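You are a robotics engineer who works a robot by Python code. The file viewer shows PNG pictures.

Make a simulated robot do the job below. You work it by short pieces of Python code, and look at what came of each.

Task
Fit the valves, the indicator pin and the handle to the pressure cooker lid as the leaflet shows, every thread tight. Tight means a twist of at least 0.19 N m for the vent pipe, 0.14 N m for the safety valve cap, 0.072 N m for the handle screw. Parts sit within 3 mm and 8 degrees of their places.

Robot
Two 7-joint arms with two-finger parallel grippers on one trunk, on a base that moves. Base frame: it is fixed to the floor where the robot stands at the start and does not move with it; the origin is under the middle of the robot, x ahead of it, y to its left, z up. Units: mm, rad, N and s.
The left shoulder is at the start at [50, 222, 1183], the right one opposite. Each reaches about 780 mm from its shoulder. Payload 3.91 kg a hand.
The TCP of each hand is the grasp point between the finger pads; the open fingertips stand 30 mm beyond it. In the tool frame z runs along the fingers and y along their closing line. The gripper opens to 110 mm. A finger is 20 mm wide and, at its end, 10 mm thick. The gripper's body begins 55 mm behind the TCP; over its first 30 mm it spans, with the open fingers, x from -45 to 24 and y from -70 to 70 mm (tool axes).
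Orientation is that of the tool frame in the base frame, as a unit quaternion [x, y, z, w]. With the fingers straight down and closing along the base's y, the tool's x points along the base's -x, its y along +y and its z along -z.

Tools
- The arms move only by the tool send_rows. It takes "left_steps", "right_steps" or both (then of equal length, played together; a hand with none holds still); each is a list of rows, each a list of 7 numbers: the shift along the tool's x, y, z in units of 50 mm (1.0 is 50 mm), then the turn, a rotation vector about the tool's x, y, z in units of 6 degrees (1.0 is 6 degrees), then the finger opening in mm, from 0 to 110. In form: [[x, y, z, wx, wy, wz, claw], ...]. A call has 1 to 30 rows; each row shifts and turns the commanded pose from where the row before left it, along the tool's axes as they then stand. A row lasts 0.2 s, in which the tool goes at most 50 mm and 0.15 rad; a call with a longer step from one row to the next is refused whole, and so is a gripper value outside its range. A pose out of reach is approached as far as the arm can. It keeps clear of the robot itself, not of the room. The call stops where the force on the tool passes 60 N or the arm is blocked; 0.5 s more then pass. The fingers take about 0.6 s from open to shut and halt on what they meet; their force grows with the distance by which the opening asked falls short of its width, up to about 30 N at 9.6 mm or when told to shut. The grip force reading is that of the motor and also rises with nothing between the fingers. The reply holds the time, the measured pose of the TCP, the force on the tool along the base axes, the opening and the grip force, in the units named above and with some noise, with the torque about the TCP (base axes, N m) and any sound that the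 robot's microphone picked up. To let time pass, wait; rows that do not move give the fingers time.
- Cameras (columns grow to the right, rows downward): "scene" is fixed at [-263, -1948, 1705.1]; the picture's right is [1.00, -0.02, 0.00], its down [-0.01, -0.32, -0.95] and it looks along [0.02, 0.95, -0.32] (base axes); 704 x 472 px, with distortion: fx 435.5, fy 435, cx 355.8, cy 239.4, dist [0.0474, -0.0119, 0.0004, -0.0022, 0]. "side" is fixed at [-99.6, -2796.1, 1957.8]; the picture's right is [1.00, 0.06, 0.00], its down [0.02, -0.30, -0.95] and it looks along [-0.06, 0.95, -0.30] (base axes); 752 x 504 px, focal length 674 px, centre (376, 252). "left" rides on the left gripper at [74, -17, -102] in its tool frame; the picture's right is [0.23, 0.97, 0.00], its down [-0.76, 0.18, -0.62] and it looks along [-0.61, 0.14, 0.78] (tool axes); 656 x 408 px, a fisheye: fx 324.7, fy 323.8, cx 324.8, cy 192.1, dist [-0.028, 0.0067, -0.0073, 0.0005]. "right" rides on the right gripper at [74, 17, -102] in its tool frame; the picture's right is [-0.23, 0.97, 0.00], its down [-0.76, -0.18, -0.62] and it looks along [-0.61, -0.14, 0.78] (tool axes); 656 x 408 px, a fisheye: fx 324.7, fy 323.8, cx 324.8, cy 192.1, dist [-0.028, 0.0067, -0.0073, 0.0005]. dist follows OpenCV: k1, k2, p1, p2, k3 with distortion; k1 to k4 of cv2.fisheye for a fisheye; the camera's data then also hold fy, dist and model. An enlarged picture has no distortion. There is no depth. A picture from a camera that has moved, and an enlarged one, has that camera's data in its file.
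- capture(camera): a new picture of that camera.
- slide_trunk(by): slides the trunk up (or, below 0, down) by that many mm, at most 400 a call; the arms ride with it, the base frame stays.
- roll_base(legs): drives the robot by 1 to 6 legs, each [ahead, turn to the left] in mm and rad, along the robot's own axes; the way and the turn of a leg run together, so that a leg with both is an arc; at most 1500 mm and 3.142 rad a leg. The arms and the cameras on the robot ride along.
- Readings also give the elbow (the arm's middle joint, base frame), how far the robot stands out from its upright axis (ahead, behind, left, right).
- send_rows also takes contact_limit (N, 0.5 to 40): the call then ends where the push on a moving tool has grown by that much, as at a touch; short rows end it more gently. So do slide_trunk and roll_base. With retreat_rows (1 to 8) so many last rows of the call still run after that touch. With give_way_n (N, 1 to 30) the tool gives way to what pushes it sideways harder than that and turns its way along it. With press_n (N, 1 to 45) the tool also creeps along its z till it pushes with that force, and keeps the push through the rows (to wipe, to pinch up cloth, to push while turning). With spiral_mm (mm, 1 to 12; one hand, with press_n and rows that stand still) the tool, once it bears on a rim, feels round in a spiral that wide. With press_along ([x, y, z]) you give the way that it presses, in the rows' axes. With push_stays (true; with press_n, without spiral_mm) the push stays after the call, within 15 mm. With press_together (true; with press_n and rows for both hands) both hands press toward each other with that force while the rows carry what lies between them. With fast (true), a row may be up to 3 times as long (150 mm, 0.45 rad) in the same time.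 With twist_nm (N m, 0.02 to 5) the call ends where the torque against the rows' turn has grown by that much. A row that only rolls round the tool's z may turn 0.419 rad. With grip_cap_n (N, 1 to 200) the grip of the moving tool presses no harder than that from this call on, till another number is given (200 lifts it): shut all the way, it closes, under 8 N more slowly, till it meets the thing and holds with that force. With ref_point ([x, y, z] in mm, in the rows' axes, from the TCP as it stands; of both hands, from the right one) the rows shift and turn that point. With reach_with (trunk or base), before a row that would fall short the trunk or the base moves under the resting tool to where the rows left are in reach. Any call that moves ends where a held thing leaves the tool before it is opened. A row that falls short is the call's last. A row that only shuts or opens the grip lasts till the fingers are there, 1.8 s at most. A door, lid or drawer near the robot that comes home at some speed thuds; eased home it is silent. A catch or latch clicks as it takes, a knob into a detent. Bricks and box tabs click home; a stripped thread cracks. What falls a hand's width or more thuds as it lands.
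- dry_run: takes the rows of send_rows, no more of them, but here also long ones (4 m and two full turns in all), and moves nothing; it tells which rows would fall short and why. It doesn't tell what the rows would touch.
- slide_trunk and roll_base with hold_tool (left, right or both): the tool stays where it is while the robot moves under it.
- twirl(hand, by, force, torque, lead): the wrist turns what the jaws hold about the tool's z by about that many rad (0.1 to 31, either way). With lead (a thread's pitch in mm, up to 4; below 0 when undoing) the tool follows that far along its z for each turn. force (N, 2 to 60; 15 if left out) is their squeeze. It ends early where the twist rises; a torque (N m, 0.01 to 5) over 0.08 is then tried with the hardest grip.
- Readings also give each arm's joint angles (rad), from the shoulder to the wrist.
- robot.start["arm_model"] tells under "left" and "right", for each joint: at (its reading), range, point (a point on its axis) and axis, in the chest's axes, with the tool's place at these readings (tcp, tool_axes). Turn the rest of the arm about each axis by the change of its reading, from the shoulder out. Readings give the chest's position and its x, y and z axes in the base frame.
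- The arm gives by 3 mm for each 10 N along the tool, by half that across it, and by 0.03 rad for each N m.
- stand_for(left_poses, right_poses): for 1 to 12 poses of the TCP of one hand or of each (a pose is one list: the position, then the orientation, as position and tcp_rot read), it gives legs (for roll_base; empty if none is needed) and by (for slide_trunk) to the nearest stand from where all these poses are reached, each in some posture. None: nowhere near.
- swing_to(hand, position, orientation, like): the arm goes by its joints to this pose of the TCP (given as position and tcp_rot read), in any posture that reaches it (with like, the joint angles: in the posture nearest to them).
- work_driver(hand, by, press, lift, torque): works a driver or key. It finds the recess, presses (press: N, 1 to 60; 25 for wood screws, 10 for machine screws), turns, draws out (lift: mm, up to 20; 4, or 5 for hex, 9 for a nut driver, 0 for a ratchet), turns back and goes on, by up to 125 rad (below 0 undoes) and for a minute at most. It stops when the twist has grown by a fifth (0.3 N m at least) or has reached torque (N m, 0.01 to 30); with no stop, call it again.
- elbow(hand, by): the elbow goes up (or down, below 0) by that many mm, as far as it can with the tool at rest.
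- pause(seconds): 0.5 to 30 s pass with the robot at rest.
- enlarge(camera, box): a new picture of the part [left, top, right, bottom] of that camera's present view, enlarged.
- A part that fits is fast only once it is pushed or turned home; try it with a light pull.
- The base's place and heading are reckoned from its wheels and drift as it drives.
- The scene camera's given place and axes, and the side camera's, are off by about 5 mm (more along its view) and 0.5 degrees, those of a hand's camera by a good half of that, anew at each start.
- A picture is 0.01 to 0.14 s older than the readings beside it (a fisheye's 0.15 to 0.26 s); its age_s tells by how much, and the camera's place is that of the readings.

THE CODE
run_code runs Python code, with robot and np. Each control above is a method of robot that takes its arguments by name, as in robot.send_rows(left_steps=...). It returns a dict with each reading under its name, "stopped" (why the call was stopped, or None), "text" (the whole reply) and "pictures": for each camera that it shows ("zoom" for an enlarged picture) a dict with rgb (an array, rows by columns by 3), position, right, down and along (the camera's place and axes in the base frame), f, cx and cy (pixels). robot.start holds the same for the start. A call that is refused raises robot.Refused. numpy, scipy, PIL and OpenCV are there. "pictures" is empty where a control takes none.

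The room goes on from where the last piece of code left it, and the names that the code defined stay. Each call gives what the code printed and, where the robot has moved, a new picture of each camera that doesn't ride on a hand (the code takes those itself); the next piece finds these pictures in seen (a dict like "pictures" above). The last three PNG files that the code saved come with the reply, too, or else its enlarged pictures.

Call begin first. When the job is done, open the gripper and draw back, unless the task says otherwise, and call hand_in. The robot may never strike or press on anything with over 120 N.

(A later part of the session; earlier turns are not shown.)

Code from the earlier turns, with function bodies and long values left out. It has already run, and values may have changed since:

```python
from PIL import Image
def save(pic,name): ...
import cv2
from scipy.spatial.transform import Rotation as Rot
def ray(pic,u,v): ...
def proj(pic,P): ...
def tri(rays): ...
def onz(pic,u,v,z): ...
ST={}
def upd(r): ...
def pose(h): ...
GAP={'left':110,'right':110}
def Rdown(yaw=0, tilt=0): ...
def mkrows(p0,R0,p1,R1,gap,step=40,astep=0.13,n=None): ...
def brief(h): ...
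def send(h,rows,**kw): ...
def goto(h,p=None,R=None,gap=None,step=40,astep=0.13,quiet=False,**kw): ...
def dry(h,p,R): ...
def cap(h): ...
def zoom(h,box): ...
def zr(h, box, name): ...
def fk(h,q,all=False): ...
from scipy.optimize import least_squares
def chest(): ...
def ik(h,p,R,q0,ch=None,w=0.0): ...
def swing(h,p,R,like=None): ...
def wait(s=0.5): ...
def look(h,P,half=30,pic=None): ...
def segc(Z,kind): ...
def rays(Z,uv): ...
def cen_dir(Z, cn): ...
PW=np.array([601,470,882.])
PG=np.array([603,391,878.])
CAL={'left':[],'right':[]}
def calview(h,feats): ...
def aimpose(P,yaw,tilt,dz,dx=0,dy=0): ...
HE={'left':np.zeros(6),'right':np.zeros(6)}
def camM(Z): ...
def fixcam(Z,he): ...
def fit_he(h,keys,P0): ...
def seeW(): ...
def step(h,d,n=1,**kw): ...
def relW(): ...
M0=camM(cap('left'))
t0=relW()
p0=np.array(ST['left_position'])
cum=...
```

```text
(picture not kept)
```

```python
CMD={h:pose(h) for h in('left','right')}
def sync(h): CMD[h]=pose(h)
def applyrows(p,R,rows):
    p=p.copy()
    for r in rows:
        p=p+R.apply(np.array(r[:3])*50); R=R*Rot.from_rotvec(np.array(r[3:6])*np.radians(6))
    return p,R
def send(h,rows,**kw):
    r=upd(robot.send_rows(**{h+'_steps':rows},**kw)); GAP[h]=rows[-1][6]
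    CMD[h]=applyrows(*CMD[h],rows); p,R=pose(h)
    if r['stopped'] or 'press_n' in kw or 'give_way_n' in kw or np.linalg.norm(p-CMD[h][0])>4.5 or (R.inv()*CMD[h][1]).magnitude()>0.03:
        if not r['stopped'] and not kw: print('!! off command',p-CMD[h][0],(R.inv()*CMD[h][1]).as_rotvec())
        sync(h)
    return r
def goto(h,p=None,R=None,gap=None,step=40,astep=0.13,quiet=False,**kw):
    p0,R0=CMD[h]
    if p is None:p=p0
    if R is None:R=R0
    if gap is None: gap=GAP[h]
    rows=mkrows(p0,R0,p,R,gap,step,astep)
    for i in range(0,len(rows),30):
        r=send(h,rows[i:i+30],**kw)
        if r['stopped']: break
    if not quiet or r['stopped']: brief(h)
    return r
def move(h,d,**kw): return goto(h,CMD[h][0]+np.array(d,float),**kw)
def swing(h,p,R,like=None):
    if like is None: like=ST[h+'_joint angles']
    r=upd(robot.swing_to(hand=h,position=[float(x) for x in p],orientation=[float(x) for x in R.as_quat()],like=[float(x) for x in like])); CMD[h]=(np.array(p,float),R); brief(h); return r
def dry(h,p,R):
    return robot.dry_run(**{h+'_steps':mkrows(*CMD[h],p,R,GAP[h])})['text']
def calview(h,feats):
    wait(); pic=cap(h); out=[]
    for k,(P,kind,half) in feats.items():
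        u,v=proj(pic,P)[0]
        if not(half<u<656-half and half*0.8<v<215): continue
        Z=look(h,P,half,pic); cn=segc(Z,kind)
        if cn is None or len(cn)<80 or cn.min()<2 or cn.max()>653: continue
        sol=cv2.contourArea(cn.astype(np.float32))/cv2.contourArea(cv2.convexHull(cn.astype(np.float32)))
        if sol<0.96: continue
        CAL[h].append(dict(k=k,Z=Z,cn=cn,d=cen_dir(Z,cn),pose=pose(h),cmd=CMD[h])); out.append(k)
    print(out,np.array(ST[h+'_position'])-CMD[h][0],(CMD[h][1].inv()*pose(h)[1]).as_rotvec()*1000)
CALold=CAL['left']; CAL['left']=[]
swing('left',[598,468,965],Rdown(0,0))
PW=np.array([598,470,884.]);PG=np.array([600,388,880.]); FL={'w':(PW,'orange',50),'g':(PG,'green',40)}
for P,yaw,tilt,dz,dx,dy in [(PW,0,0,62,0,0),(PW,-45,0,62,0,0),(PW,-90,0,62,0,0),(PW,45,0,62,0,0),(PW,90,0,62,0,0),(PW,120,0,62,0,0),(PW,90,0,140,-30,30),(PW,45,0,140,-30,30),(PW,0,0,140,-30,-30),(PW,-60,0,140,-30,-30),(PW,0,-25,100,-10,-30),(PW,0,15,100,20,-30),(PW,60,-25,100,-10,0),(PW,-60,-25,100,-10,0),(PW,-30,15,100,20,0)]:
    p,R=aimpose(P,yaw,tilt,dz,dx,dy)
    t=dry('left',p,R)
    if 'every row' not in t: print('skip',yaw,tilt,t[:100]); continue
    goto('left',p,R,quiet=True); calview('left',FL)
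Image.new('RGB',(8,8)).save('n.png')
```

```text
left p [598.5, 468.2, 965.4] q [0.001, 1.0, 0.001, 0.001] F [0.4, -0.2, 0.8] M [0.0, -0.02, -0.01] gap 109.8 gf 0.1 stop None
['w', 'g'] [-0.7 -0.1 -0.2] [-2.  0.  4.]
['w'] [-0.1  1.2 -1.5] [0.   0.   3.11]
['w', 'g'] [ 0.6  1.5 -0.9] [-1.41  1.41  2.83]
['w'] [ 0.6  1.  -0.1] [ 1.85  0.76 -2.34]
['w'] [0.8 1.  0.4] [-2.83 -0.   -2.83]
['w'] [-0.7 -0.7  0.1] [-0.    0.    0.03]
['w'] [-1.3 -0.2 -0.2] [ 2.83 -0.   -0.  ]
['w', 'g'] [ 0.   -0.87  0.2 ] [ 0.    0.   -0.49]
['w', 'g'] [-1.5  0.  -0.7] [ 2. -2.  2.]
['w', 'g'] [-1.68  0.02  0.7 ] [-4.19  4.73 -2.71]
['w', 'g'] [-0.4   0.2  -0.36] [ 0.87 -0.73 -3.91]
['w', 'g'] [ 0.66  0.8  -0.97] [-2.51 -1.06 -3.71]
['w'] [ 0.3   0.15 -0.16] [-1.8  -0.46 -4.19]
['w', 'g'] [-0.1  -0.15  0.24] [ 5.1   3.19 -1.42]
['w', 'g'] [-1.02 -0.88 -0.27] [-4.31 -0.87 -2.74]
at 137 s; pictures: scene, side, n.png
```

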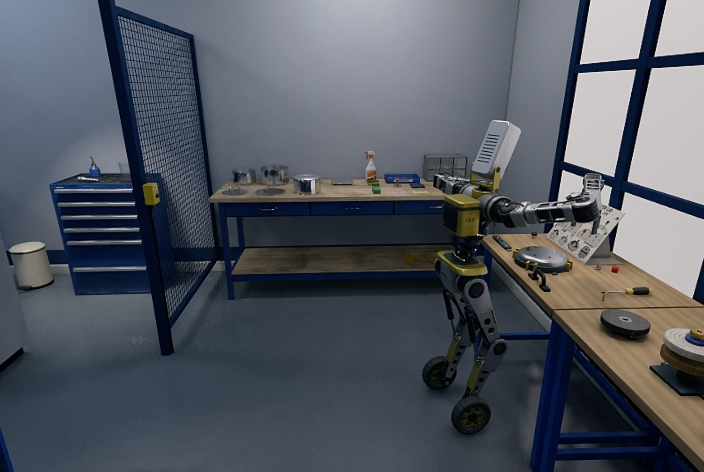

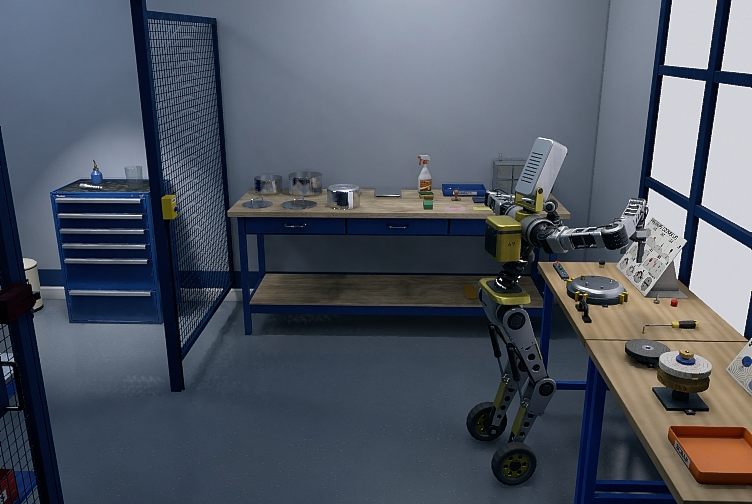

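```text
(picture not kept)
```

```python
def nominal(h,obs):
    ts=[o['pose'][1].inv().apply(o['Z']['position']-o['pose'][0]) for o in obs]
    Rs=Rot.from_matrix([o['pose'][1].inv().as_matrix()@camM(o['Z']) for o in obs])
    return np.mean(ts,0),Rs.mean()
NOM={'left':nominal('left',CAL['left']+CALold)}; print(NOM['left'][0],NOM['left'][1].as_matrix().T*100)
def camdirs(Z,uv):
    uv=np.atleast_2d(np.array(uv,float))
    d=np.c_[(uv[:,0]-Z['cx'])/Z['f'],(uv[:,1]-Z['cy'])/Z['f'],np.ones(len(uv))]; return d/np.linalg.norm(d,axis=1)[:,None]
def sil_res(C,dirs,P,prof,axis=np.array([0,0,1.])):
    # distance (mm) of rays from the convex silhouette of a solid of revolution; prof: list of (dz,r) circles
    m=(P-C);L=np.linalg.norm(m);m=m/L; e1=np.cross(m,[0.3,1,0.1]);e1/=np.linalg.norm(e1);e2=np.cross(m,e1)
    a1=np.cross(axis,[1,0.2,0]);a1/=np.linalg.norm(a1);a2=np.cross(axis,a1)
    th=np.linspace(0,2*np.pi,72,endpoint=False)
    pts=np.concatenate([P+dz*axis+r*(np.cos(th)[:,None]*a1+np.sin(th)[:,None]*a2) for dz,r in prof])-C
    xy=np.c_[pts@e1,pts@e2]/(pts@m)[:,None]*L
    ob=np.c_[dirs@e1,dirs@e2]/(dirs@m)[:,None]*L
    ph=np.linspace(0,2*np.pi,24,endpoint=False); N=np.c_[np.cos(ph),np.sin(ph)]
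    return (ob@N.T).max(0)-(xy@N.T).max(0)
def toolcam(h,x): return NOM[h][0]+x[:3],NOM[h][1]*Rot.from_rotvec(x[3:6]/1000)
def fit2(h,use='cmd'):
    obs=CAL[h]; n=len(obs)
    def res(x):
        t,Rc=toolcam(h,x); out=[]
        for o in obs:
            p,R=o[use]; C=p+R.apply(t); dirs=(R*Rc).apply(camdirs(o['Z'],o['cn'][::3]))
            if o['k']=='w': r_=sil_res(C,dirs,x[6:9],[(x[13]/2,x[12]-0.5),(x[13]/2-0.6,x[12]),(-x[13]/2+0.6,x[12]),(-x[13]/2,x[12]-0.5)])
            else: r_=sil_res(C,dirs,x[9:12],[(0,x[14]-1.6),(-1.6,x[14]),(-x[15],x[14])])
            # shape residual weighs more than the shift
            ph=np.linspace(0,2*np.pi,24,endpoint=False); N=np.c_[np.cos(ph),np.sin(ph)]; sh=N.T@r_/12
            out+=list(sh/0.4)+list((r_-N@sh)/0.06/4)
        return np.r_[out,x[:3]/3,x[3:6]/6]
    s=least_squares(res,np.r_[np.zeros(6),PW,PG+[0,0,4],12.5,3.5,6.5,10])
    cov=np.linalg.inv(s.jac.T@s.jac)
    print(s.x,'\nsd',np.sqrt(np.diag(cov)),'\n',s.fun[:-6].reshape(n,-1)[:,:2].T*0.4,np.std(s.fun[:-6].reshape(n,-1)[:,2:])*0.24); return s.x
xc=fit2('left','cmd'); xr=fit2('left','pose')
```

```text
[  73.83  -17.76 -103.44] [[ 22.72  97.38  -0.02]
 [-76.17  17.76 -62.31]
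 [-60.68  14.17  78.21]]
[ -2.99  -1.21   3.43   1.08  -3.79 -10.41 599.19 467.9  886.4  601.84 388.85 887.54  12.35   3.71   6.97   9.08] 
sd [0.52 0.46 0.72 2.14 2.2  2.86 0.12 0.13 0.45 0.31 0.37 0.53 0.05 0.17 0.04 0.16] 
 [[ 0.84  1.05  0.43 -0.44 -0.32 -0.39 -0.43 -0.25  1.33 -0.29 -0.16  0.05  0.25  0.16 -0.06 -0.31 -0.34 -0.44 -0.37 -0.26 -0.06  0.11  0.   -0.26]
 [ 0.48  0.5   0.67  0.37 -0.07  0.48  0.75 -0.23 -0.06 -0.26  0.16 -0.5  -0.25  0.39  0.37 -0.58 -0.38 -0.21  0.6  -0.26 -0.25 -0.28 -0.68 -0.46]] 0.10830266005372094
[ -1.88  -2.21   1.76  -2.61   0.31  -9.65 598.95 468.28 886.04 602.06 387.96 886.07  12.49   3.77   7.07   9.17] 
sd [0.52 0.46 0.72 2.11 2.18 2.85 0.12 0.13 0.45 0.31 0.37 0.52 0.05 0.17 0.04 0.16] 
 [[ 0.74  0.72  0.01  0.06  0.03  0.35 -0.05 -0.73  0.11 -0.15 -0.27 -0.44 -0.32 -0.4  -0.49 -0.01 -0.28 -0.02  0.27 -0.06  0.01  0.12 -0.13  0.05]
 [ 0.82  0.95 -0.22 -1.06 -0.82 -0.42 -0.42  0.82  0.59 -0.06 -0.02  0.24  0.22  0.73  0.73 -0.37 -0.45 -0.89 -0.88 -0.49  0.28  0.26  0.24  0.1 ]] 0.11449704911089009
at 137 s; pictures: none, as the robot has not moved
```

```python
def mid(a,b,w=0.5): return a[0]*(1-w)+b[0]*w, a[1]*Rot.from_rotvec((a[1].inv()*b[1]).as_rotvec()*w)
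for o in CAL['left']: o['mid']=mid(o['cmd'],o['pose'])
xm=fit2('left','mid'); TC={'left':toolcam('left',xm)}
def best(h): return mid(CMD[h],pose(h))
def setcam(Z,h,ps=None):
    p,R=ps if ps is not None else best(h); t,Rc=TC[h]; Z=dict(Z); Z['position']=p+R.apply(t); M=(R*Rc).as_matrix(); Z['right'],Z['down'],Z['along']=M.T; Z['tool']=(p,R); Z['h']=h; return Z
def view(h): return setcam(cap(h),h)
def look(h,P,half=30,pic=None):
    if pic is None: pic=view(h)
    u,v=proj(pic,P)[0]
    u=float(np.clip(u,half,656-half)); v=float(np.clip(v,half,408-half))
    return setcam(zoom(h,[u-half,v-half,u+half,v+half]),h)
def tw(h,pt): p,R=best(h); return p+R.apply(pt)
def draw(Z,polys,name,marks=(),rot=False):
    im=np.ascontiguousarray(Z['rgb']).astype(np.uint8).copy()
    cols=[(0,255,0),(255,0,255),(0,255,255),(255,255,0),(255,0,0)]
    for i,P in enumerate(polys):
        uv=proj(Z,P); cv2.polylines(im,[np.round(uv*16).astype(np.int32)],False,cols[i%5],1,cv2.LINE_AA,4)
    for P in marks:
        u,v=proj(Z,P)[0]; cv2.drawMarker(im,(int(round(u)),int(round(v))),(255,255,0),cv2.MARKER_CROSS,12,1)
    Image.fromarray(im[::-1,::-1] if rot else im).save(name)
def circ(P,r,axis=(0,0,1)):
    axis=np.array(axis,float);a1=np.cross(axis,[1,0.2,0.1]);a1/=np.linalg.norm(a1);a2=np.cross(axis,a1);th=np.linspace(0,2*np.pi,61)
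    return np.array(P,float)+r*(np.cos(th)[:,None]*a1+np.sin(th)[:,None]*a2)
goto('left',[599,468,965],Rdown(0,0),gap=20); wait(1); brief('left')
Z=look('left',tw('left',[0,0,20]),60); g=ST['left_finger_gap']/2
draw(Z,[tw('left',[[10,s*g,0],[10,s*g,30],[-10,s*g,30],[-10,s*g,0]]) for s in(1,-1)],'a.png',[tw('left',[0,0,30]),tw('left',[0,0,0])])
save(view('left'),'b.png')
```

```text
[ -2.44  -1.7    2.59  -0.75  -1.76 -10.   599.07 468.09 886.22 601.95 388.4  886.8   12.42   3.74   7.02   9.12] 
sd [0.52 0.46 0.72 2.13 2.19 2.85 0.12 0.13 0.45 0.31 0.37 0.53 0.05 0.17 0.04 0.16] 
 [[ 0.79  0.89  0.22 -0.19 -0.14 -0.02 -0.24 -0.49  0.72 -0.22 -0.21 -0.2  -0.03 -0.13 -0.28 -0.16 -0.31 -0.23 -0.05 -0.16 -0.02  0.12 -0.07 -0.1 ]
 [ 0.65  0.72  0.22 -0.34 -0.45  0.03  0.16  0.29  0.26 -0.16  0.07 -0.13 -0.02  0.56  0.55 -0.47 -0.41 -0.55 -0.14 -0.38  0.02 -0.01 -0.22 -0.18]] 0.11012708904184094
left p [597.8, 468.4, 964.8] q [-0.002, 1.0, -0.001, 0.0] F [-0.2, -0.3, -1.1] M [-0.01, 0.03, 0.01] gap 19.9 gf 0.0 stop None
left p [597.9, 468.4, 965.0] q [0.0, 1.0, 0.0, 0.001] F [-1.0, 0.6, 0.5] M [0.03, -0.02, 0.0] gap 19.9 gf 0.2 stop None
at 139 s; pictures: scene, side, a.png, b.png
```

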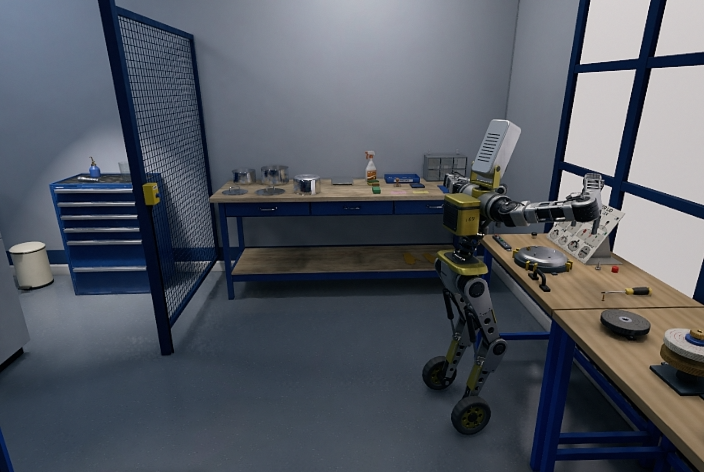

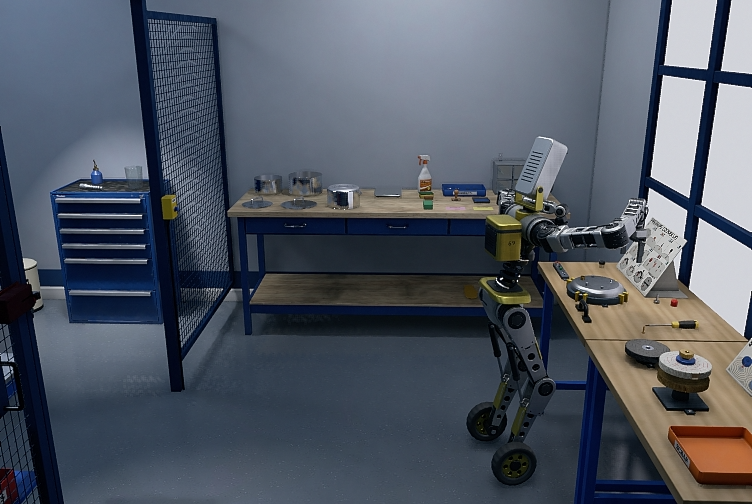

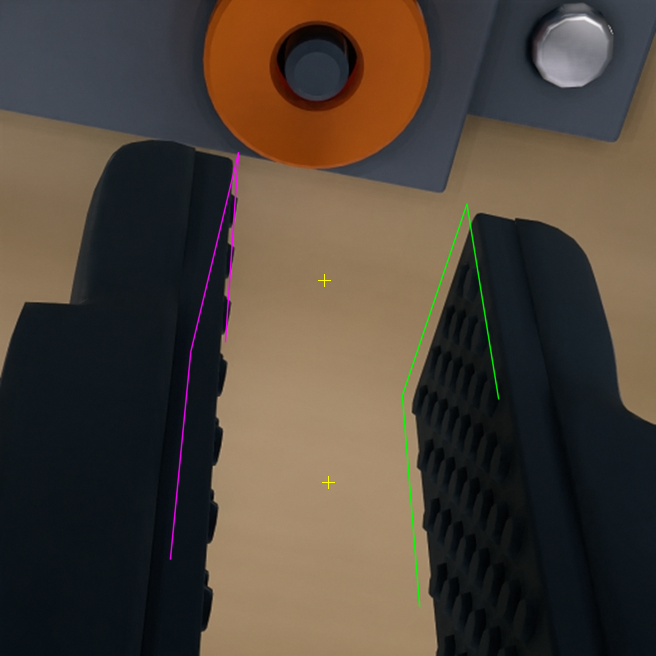

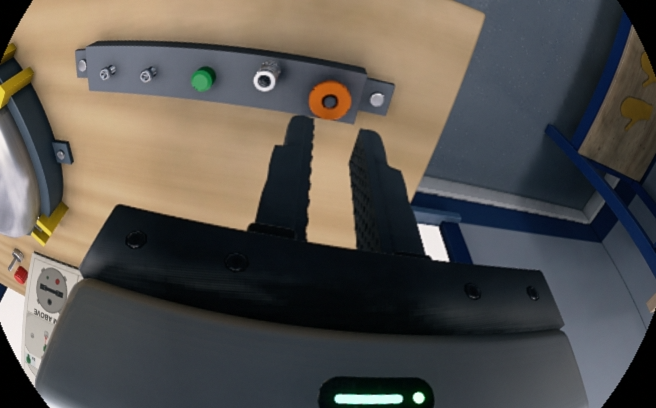

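```python
goto('left',[640,300,1010],Rdown(0,0),gap=60,quiet=True)
PS=np.array([762,91,922.]); SV=[]
for i,(yaw,tilt) in enumerate([(0,0),(-70,10),(40,20)]):
    p,R=aimpose(PS,yaw,tilt,65,0,0); print(dry('left',p,R)); goto('left',p,R); wait()
    Z=look('left',PS,35); SV.append(Z); draw(Z,[],'abc'[i]+'.png',[PS])
```

```text
every row is in reach
left p [761.7, 90.0, 987.2] q [0.0, 1.0, 0.002, -0.001] F [0.5, -0.3, 0.2] M [0.0, -0.03, -0.01] gap 59.7 gf 0.1 stop None
every row is in reach
left p [757.9, 100.2, 986.1] q [0.57, 0.817, -0.048, 0.071] F [-0.8, 0.5, 0.2] M [-0.01, 0.0, 0.01] gap 59.7 gf 0.1 stop None
every row is in reach
left p [745.3, 76.2, 983.3] q [-0.338, 0.925, 0.062, 0.163] F [-0.5, -0.6, -0.1] M [-0.05, 0.01, 0.02] gap 59.7 gf 0.2 stop None
at 150 s; pictures: scene, side, a.png, b.png, c.png
```

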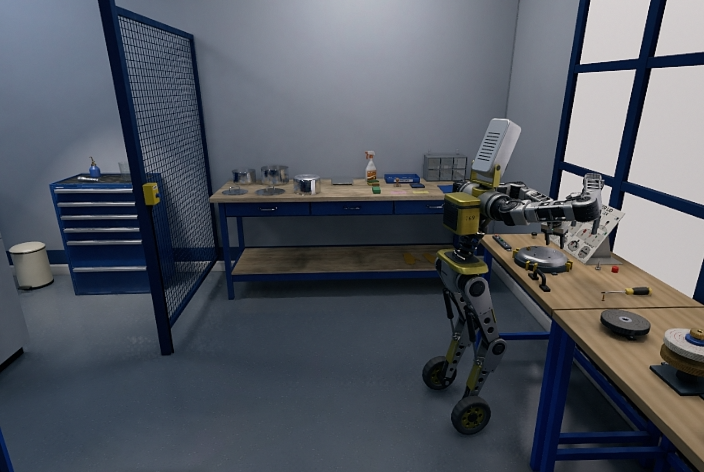

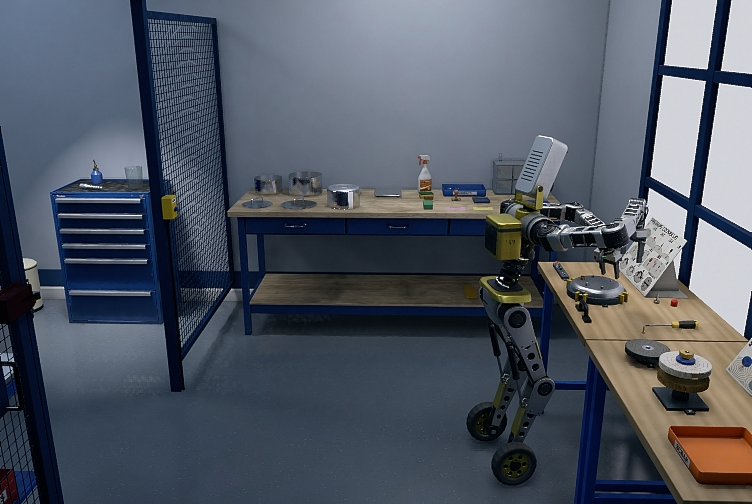

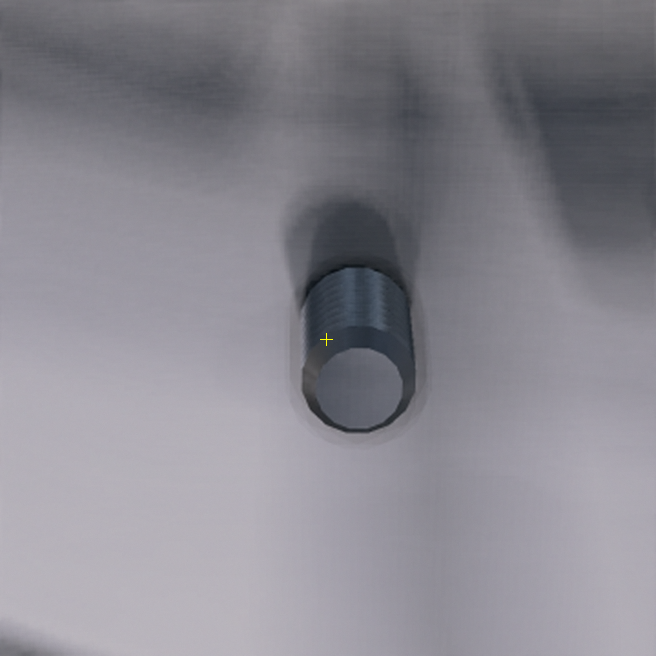

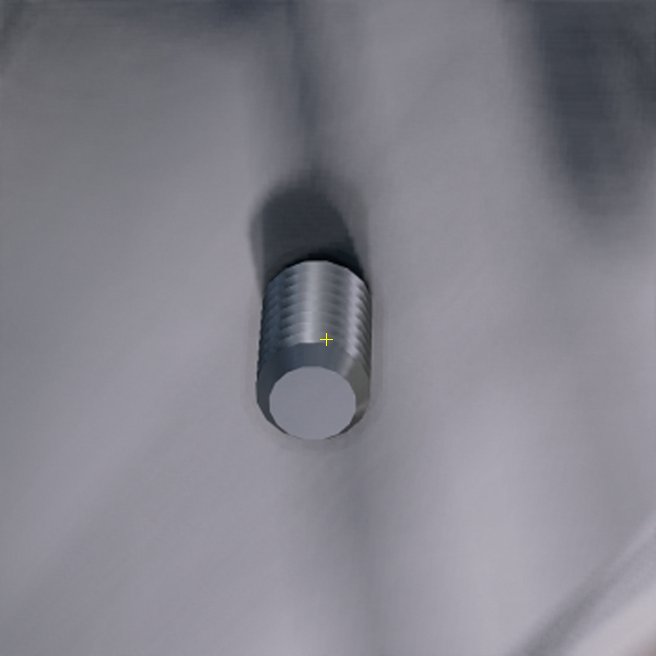

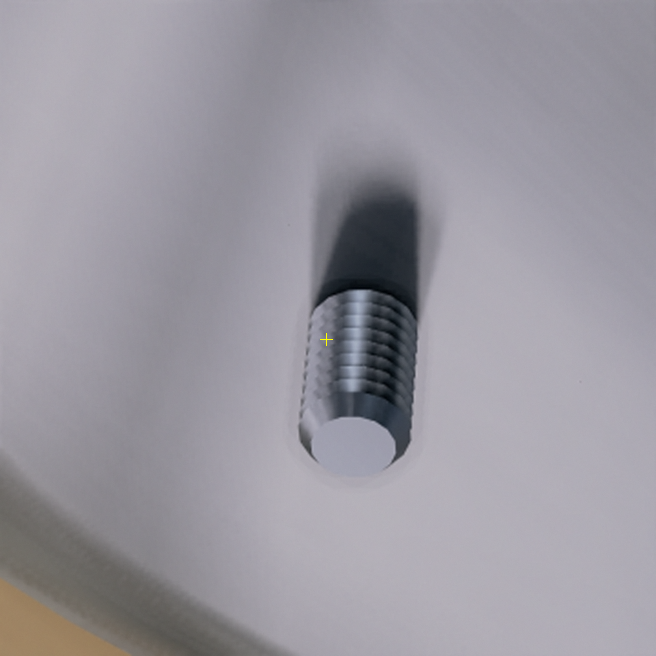

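```python
ST_top,e=tri([ray(SV[0],359.5,388.5),ray(SV[1],312.5,403),ray(SV[2],353.5,447)]); print(ST_top,e)
def width(Z,uv1,uv2,z): return np.linalg.norm(onz(Z,*uv1,z)-onz(Z,*uv2,z))
print(width(SV[0],(316,388),(403,388),ST_top[2]),width(SV[0],(302,380),(416,380),ST_top[2]-1.5),width(SV[2],(298,432),(412,432),ST_top[2]-1.5))
def zat(Z,uv,P,r):
    # height at which the ray meets the vertical cylinder (axis P, radius r), near side
    o,d=ray(Z,*uv); oo=o[:2]-P[:2]; A=d[:2]@d[:2];B=2*oo@d[:2];C=oo@oo-r*r; D=max(B*B-4*A*C,0); t=(-B-np.sqrt(D))/2/A; return (o+t*d)[2]
print([zat(SV[i],uv,ST_top,4) for i,uv in enumerate([(357,266),(317,260),(362,289)])])
goto('right',[740,-260,1100],Rdown(0,0))
# lid overview
p,R=aimpose([680,90,925],0,0,130,-30,0); goto('left',p,R,gap=110); wait(); LV=view('left'); save(LV,'a.png')
draw(look('left',[645,122,930],35),[],'b.png',[[645,122,930]]);draw(look('left',[645,46,930],35),[],'c.png',[[645,46,930]])
```

```text
[760.14  92.62 932.69] [0.27, 0.29, 0.42]
5.9284370982327035 7.826035226486942 7.982682003704032
[np.float64(921.9040241608465), np.float64(921.9648867391596), np.float64(920.8531472084198)]
right p [740.0, -260.2, 1101.5] q [-0.001, 1.0, 0.001, -0.003] F [-0.3, -0.2, -0.7] M [0.05, 0.01, -0.01] gap 109.9 gf 0.0 stop None
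left p [648.4, 87.9, 1053.9] q [0.001, 1.0, 0.002, 0.002] F [0.9, 0.5, 0.4] M [-0.02, -0.03, -0.01] gap 109.8 gf 0.1 stop None
at 153 s; pictures: scene, side, a.png, b.png, c.png
```

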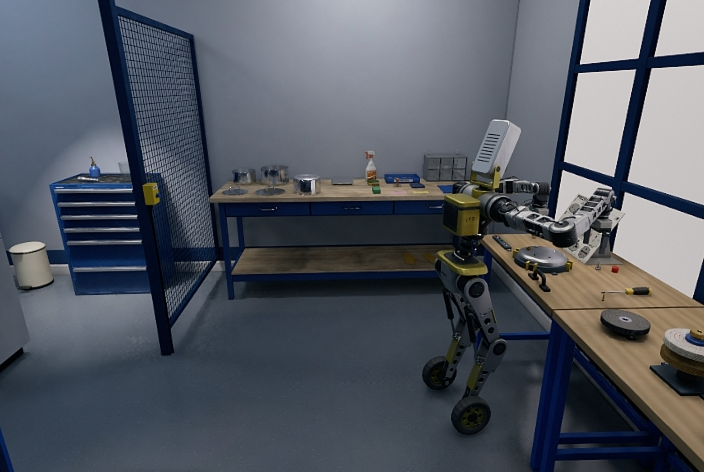

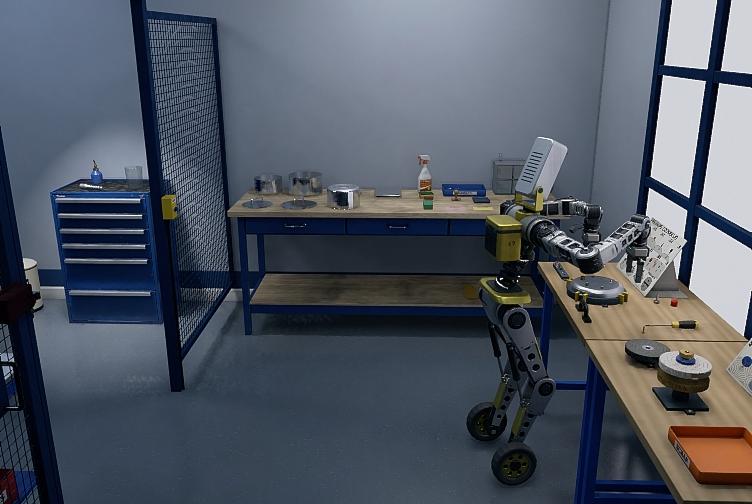

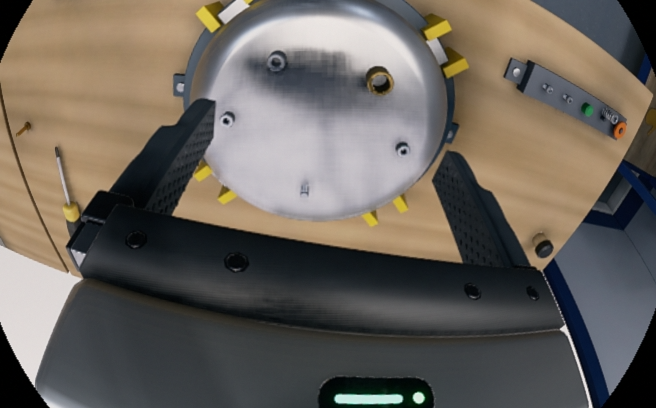

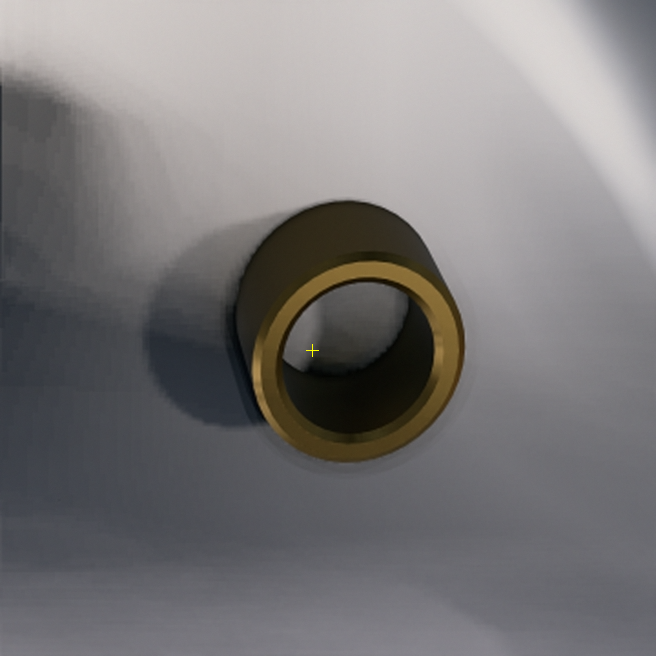

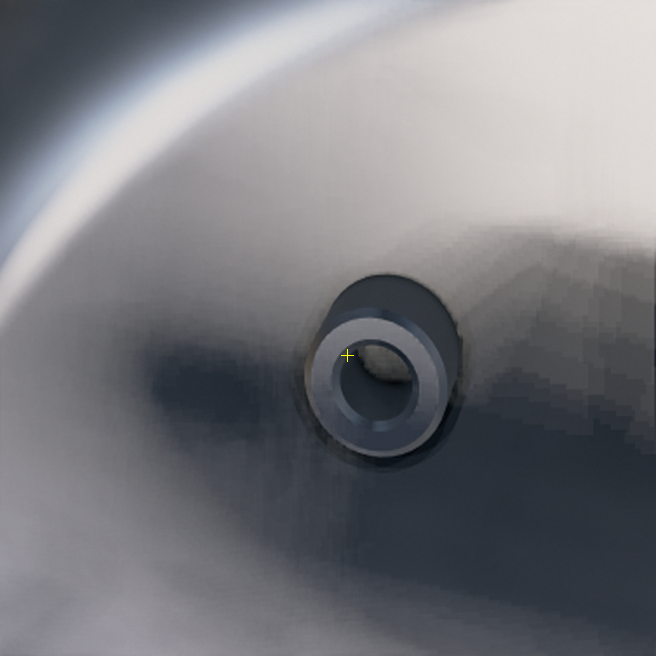

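```python
WPROF=[(1.85,11.9),(1.25,12.42),(-1.25,12.42),(-1.85,11.9)]
def fitsil(Z,cn,prof,P0,fixz=False,axis=np.array([0,0,1.])):
    dirs=(camM(Z)@camdirs(Z,cn[::2]).T).T
    if fixz:
        s=least_squares(lambda x:sil_res(Z['position'],dirs,np.r_[x,P0[2]],prof,axis),P0[:2]); return np.r_[s.x,P0[2]],np.std(s.fun)
    s=least_squares(lambda x:sil_res(Z['position'],dirs,x,prof,axis),P0); return s.x,np.std(s.fun)
def intool(Z,P): p,R=Z['tool']; return R.inv().apply(np.array(P)-p)
PW=np.array([599.1,468.1,886.2])
goto('left',[620,330,1010],Rdown(-45),gap=42,quiet=True)
goto('left',[*PW[:2],960],Rdown(-90),quiet=True)
goto('left',[*PW[:2],928],step=15); wait(); print(ST['left_elbow'],ST['left_joint angles'])
Z=look('left',PW,55); cn=segc(Z,'orange'); P,e=fitsil(Z,cn,WPROF,PW); print(P,e,intool(Z,P)); P,e=fitsil(Z,cn,WPROF,PW,True); print(P,e,intool(Z,P))
draw(Z,[circ(P+[0,0,1.85],11.9),circ(P+[0,0,1.85],4.25)],'a.png')
```

```text
left p [597.3, 467.3, 928.8] q [0.706, 0.708, 0.001, 0.002] F [-0.2, 0.0, -0.2] M [0.01, -0.01, -0.02] gap 42.2 gf 0.0 stop None
[335.8, 591.0, 1155.8] [1.199, 1.314, -1.389, 2.084, 1.398, -1.457, -1.051]
[599.62 468.7  885.99] 0.02623551628118703 [ 0.93  1.33 42.42]
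[599.59 468.8  886.2 ] 0.026287728093866498 [ 1.03  1.3  42.2 ]
at 158 s; pictures: scene, side, a.png
```

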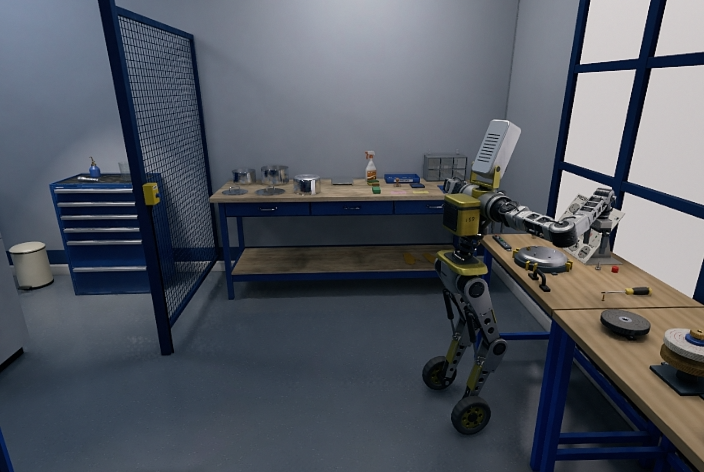

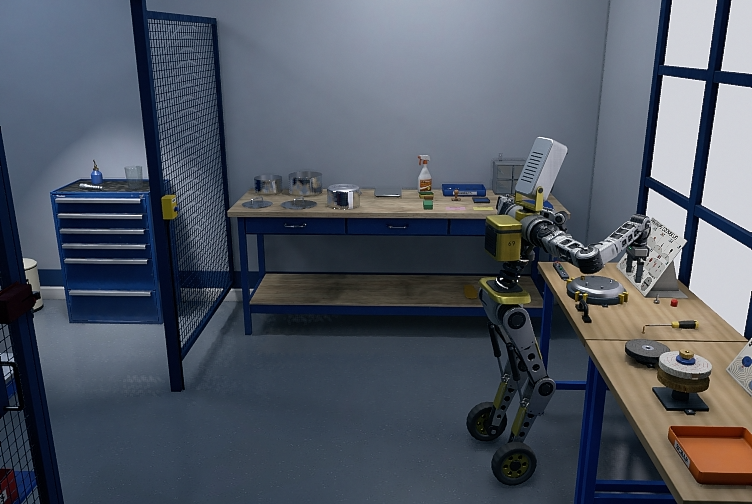

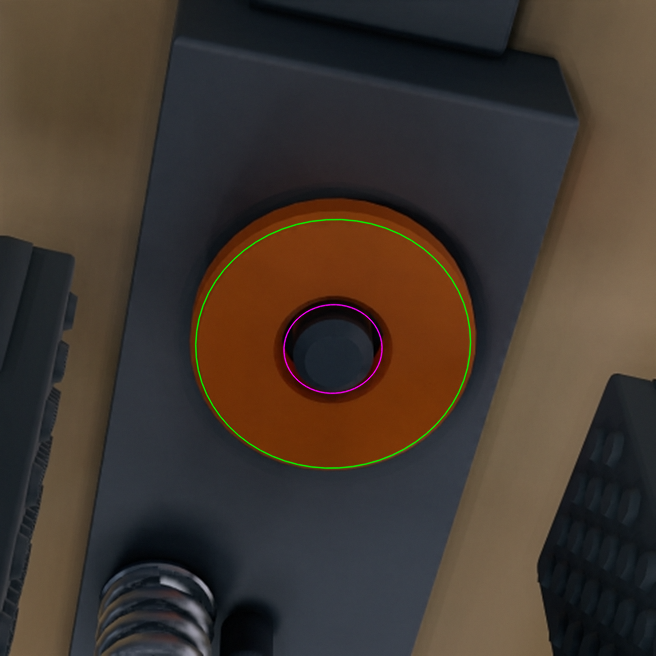

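```python
def tmove(h,d,**kw):
    p,R=CMD[h]; return goto(h,p+R.apply(np.array(d,float)),**kw)
tmove('left',[0.95,1.3,14.9],step=5,gap=34); wait()
Z=look('left',PW,55); cn=segc(Z,'orange'); P,e=fitsil(Z,cn,WPROF,PW); print(P,e,intool(Z,P))
draw(Z,[circ(P+[0,0,1.85],11.9),circ(P+[0,0,1.85],4.25)],'a.png')
```

```text
left p [599.1, 468.6, 914.5] q [0.706, 0.708, 0.001, 0.001] F [-0.2, 0.5, 0.3] M [0.04, 0.02, 0.01] gap 34.2 gf 0.2 stop None
[600.   468.43 886.11] 0.030045129062639262 [-0.32  0.19 27.65]
at 160 s; pictures: scene, side, a.png
```

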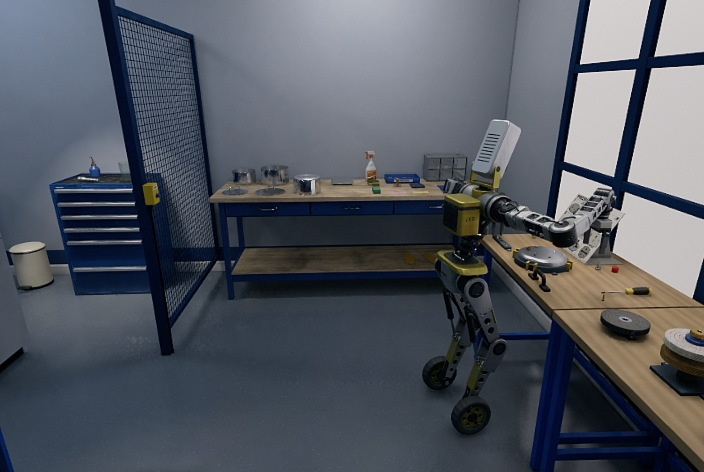

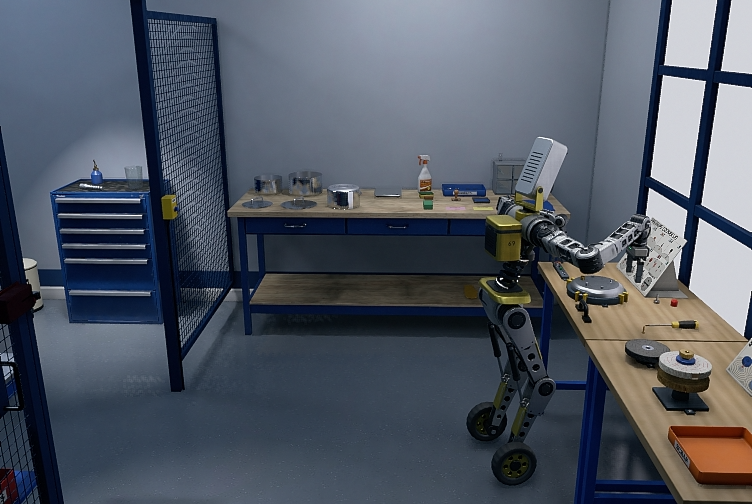

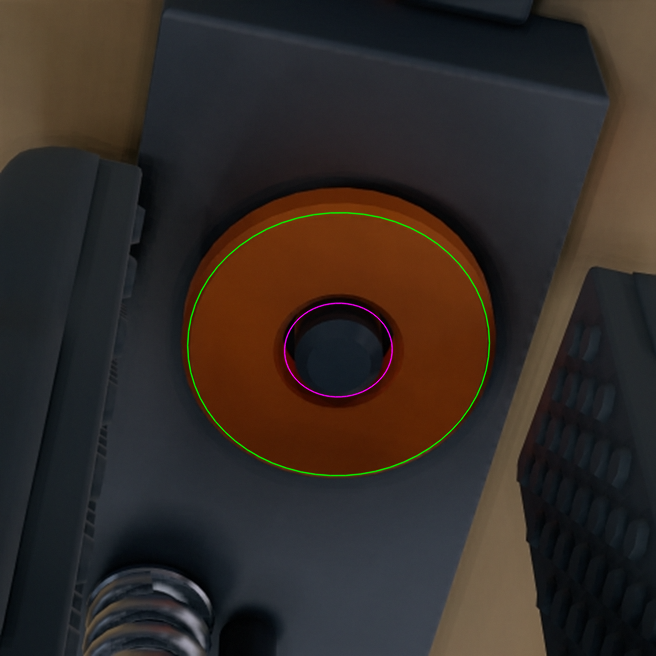

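```python
def grip(h,cap_n=None,gap=0,n=3):
    kw={} if cap_n is None else {'grip_cap_n':cap_n}
    r=send(h,[[0,0,0,0,0,0,gap]]*n,**kw); brief(h); return r
def heard(r):
    s=[l for l in r['text'].split('\n') if not any(l.startswith(k) for k in('time','left_','right_','trunk','robot x','stands','chest'))]
    if s: print('  >>',' | '.join(s))
tmove('left',[0,0,1.2],quiet=True)
r=grip('left',10); heard(r)
r=move('left',[0,0,20],step=3); heard(r); wait()
Z=look('left',tw('left',[0,0,27]),55); cn=segc(Z,'orange'); P,e=fitsil(Z,cn,WPROF,tw('left',[0,0,27])); print(P,e,intool(Z,P))
draw(Z,[circ(P+[0,0,1.85],11.9),circ(P+[0,0,1.85],4.25)],'a.png')
```

```text
left p [598.2, 469.9, 913.3] q [0.706, 0.708, 0.001, 0.001] F [0.1, 0.2, 0.3] M [0.02, -0.03, 0.0] gap 24.4 gf 8.8 stop None
  >> left joints allow a turn about the tool's z of: [1.92, -4.014]
left p [599.0, 469.0, 932.4] q [0.706, 0.708, 0.001, 0.002] F [-0.1, 0.0, 1.0] M [0.0, 0.01, 0.01] gap 24.4 gf 8.4 stop None
  >> left joints allow a turn about the tool's z of: [1.92, -4.014]
[600.68 467.42 903.21] 0.3818283081934832 [-1.63  0.86 28.95]
at 164 s; pictures: scene, side, a.png
```

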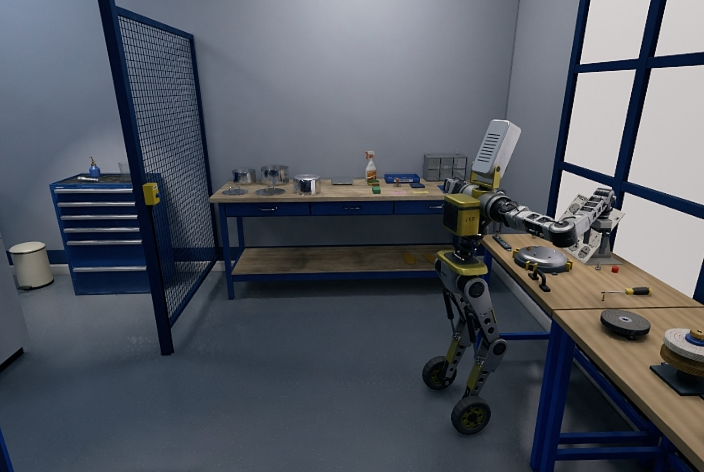

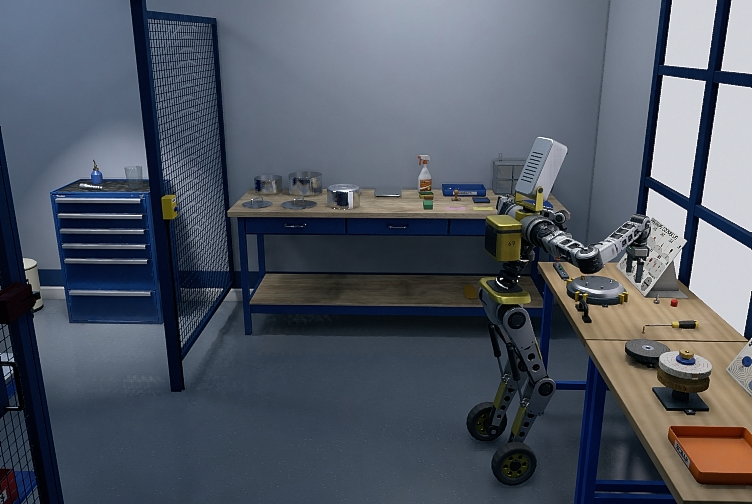

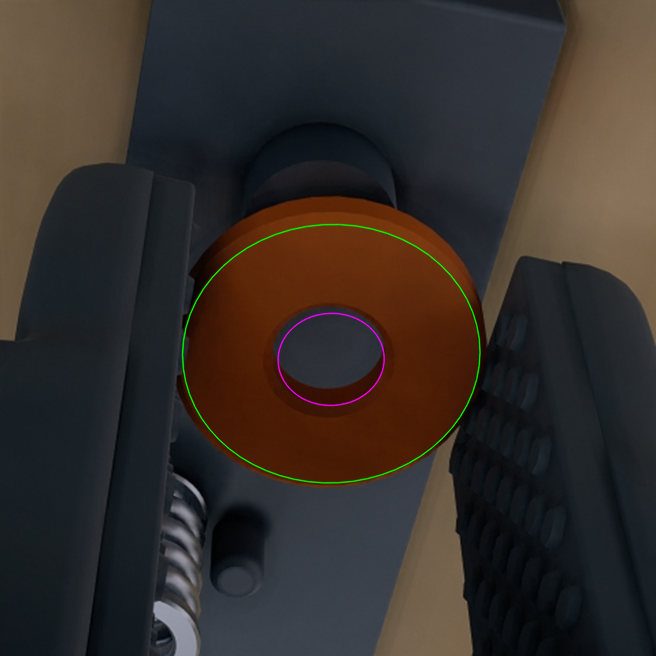

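```python
def fitsil(Z,cn,prof,P0,fixz=False,axis=np.array([0,0,1.])):
    dirs=(camM(Z)@camdirs(Z,cn[::2]).T).T; P0=np.array(P0,float)
    f=(lambda x:sil_res(Z['position'],dirs,np.r_[x,P0[2]],prof,axis)) if fixz else (lambda x:sil_res(Z['position'],dirs,x,prof,axis))
    s=least_squares(f,P0[:2] if fixz else P0); s=least_squares(f,s.x,loss='cauchy',f_scale=0.06)
    return (np.r_[s.x,P0[2]] if fixz else s.x),np.median(np.abs(s.fun))
P,e=fitsil(Z,cn,WPROF,tw('left',[0,0,27])); WT=intool(Z,P); print(WT,e)
move('left',[0,0,70],step=20,quiet=True)
goto('left',[*ST_top[:2],1005],step=25,quiet=True)
goto('left',[*ST_top[:2],995],step=5); wait(); print(ST['left_elbow'],ST['left_joint angles'])
Z=look('left',tw('left',[0,0,42]),55); cn=segc(Z,'orange'); P,e=fitsil(Z,cn,WPROF,tw('left',[0,0,27])); WT=intool(Z,P); print(WT,e)
draw(Z,[circ(P+[0,0,1.85],11.9),circ(ST_top,2.97)],'a.png')
```

```text
[-0.25  0.23 26.43] 0.0334946131705669
left p [758.7, 92.8, 995.0] q [0.706, 0.708, 0.001, 0.001] F [0.1, 0.9, -0.9] M [0.0, 0.0, 0.02] gap 24.4 gf 8.7 stop None
[617.0, 343.5, 1162.2] [1.468, -0.026, -1.449, 1.365, 1.44, -1.67, -0.445]
[-0.7   0.37 27.22] 0.01729825111250971
at 170 s; pictures: scene, side, a.png
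```

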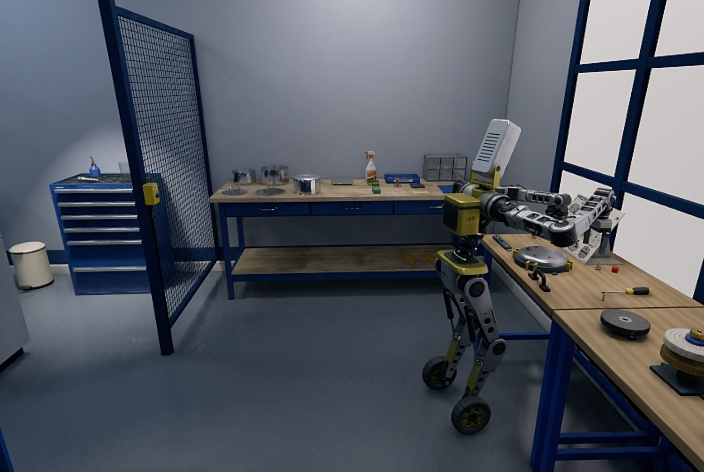

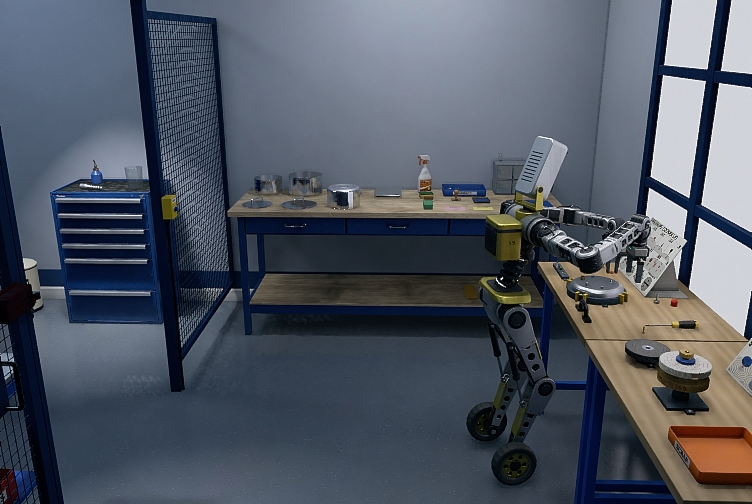

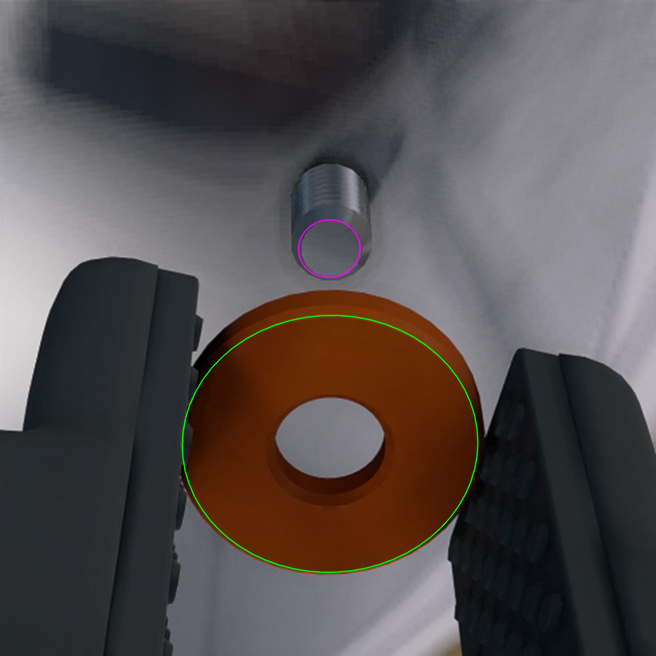

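```python
WT=np.array([-0.35,0.25,26.6])
def align(h,Z,Ptarget,held,gapz,**kw):
    # move so that the held point (tool frame) comes gapz above the target point seen in Z
    p,R=Z['tool']; d=np.array(Ptarget)+[0,0,gapz]-(p+R.apply(held)); print('shift',d); return move(h,d,**kw)
Pt=onz(Z,331,249,ST_top[2]); print(Pt,intool(Z,Pt))
align('left',Z,Pt,WT+[0,0,1.85],2.0,step=6); wait()
Z=look('left',tw('left',[0,0,28]),30)
draw(Z,[circ(tw('left',WT+[0,0,1.85]),4.4),circ(tw('left',WT+[0,0,3.85]),2.97)],'a.png')
```

```text
[760.35  92.63 932.69] [-0.13  0.79 62.31]
shift [  0.59   0.22 -31.86]
left p [760.2, 93.3, 965.7] q [0.706, 0.708, 0.001, 0.001] F [0.8, 0.0, 0.0] M [-0.01, -0.03, 0.01] gap 24.4 gf 8.2 stop None
at 172 s; pictures: scene, side, a.png
```

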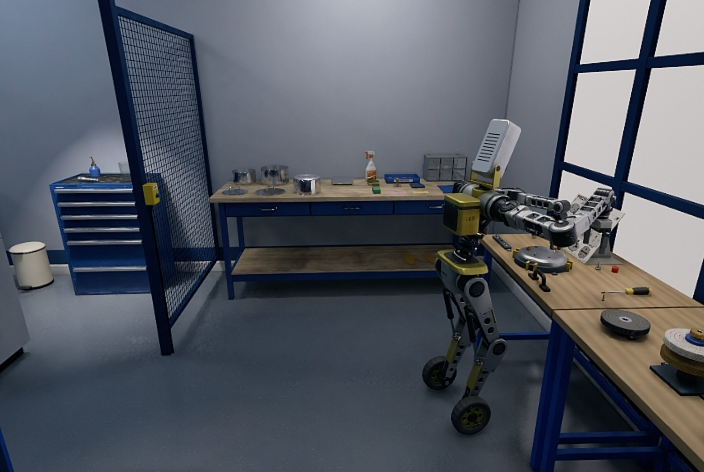

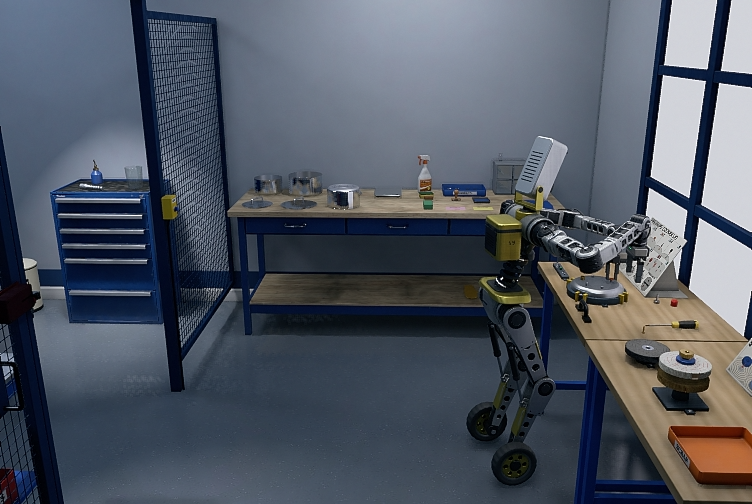

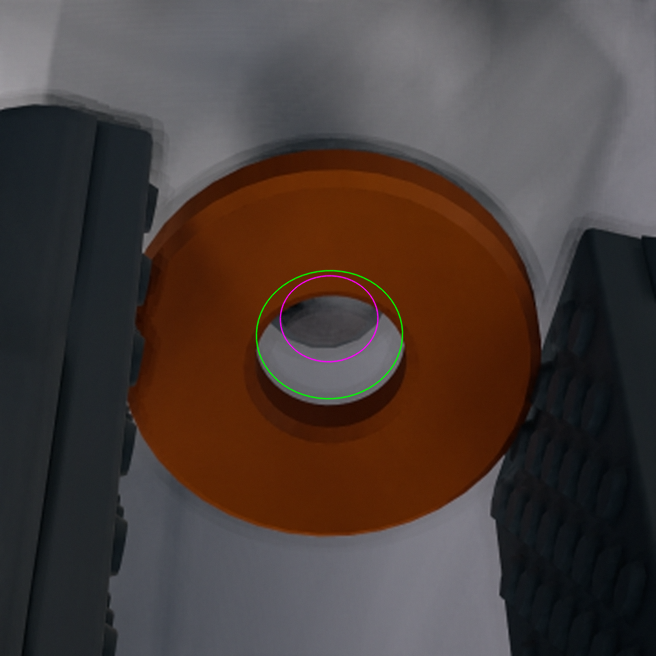

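```python
print(CMD['left'][0])
r=move('left',[0,0,-5],step=1,contact_limit=4); heard(r); wait(); brief('left')
Z=look('left',tw('left',[0,0,28]),30); draw(Z,[],'a.png')
```

```text
[760.74  92.84 963.14]
left p [759.8, 92.5, 958.7] q [0.706, 0.708, 0.001, 0.001] F [-0.6, 0.4, -1.1] M [0.01, -0.01, -0.01] gap 24.4 gf 8.8 stop None
  >> left joints allow a turn about the tool's z of: [2.443, -3.665]
left p [759.8, 92.4, 958.9] q [0.706, 0.708, 0.001, 0.001] F [-0.7, -0.1, -1.0] M [-0.02, 0.02, 0.0] gap 24.4 gf 8.4 stop None
at 174 s; pictures: scene, side, a.png
```

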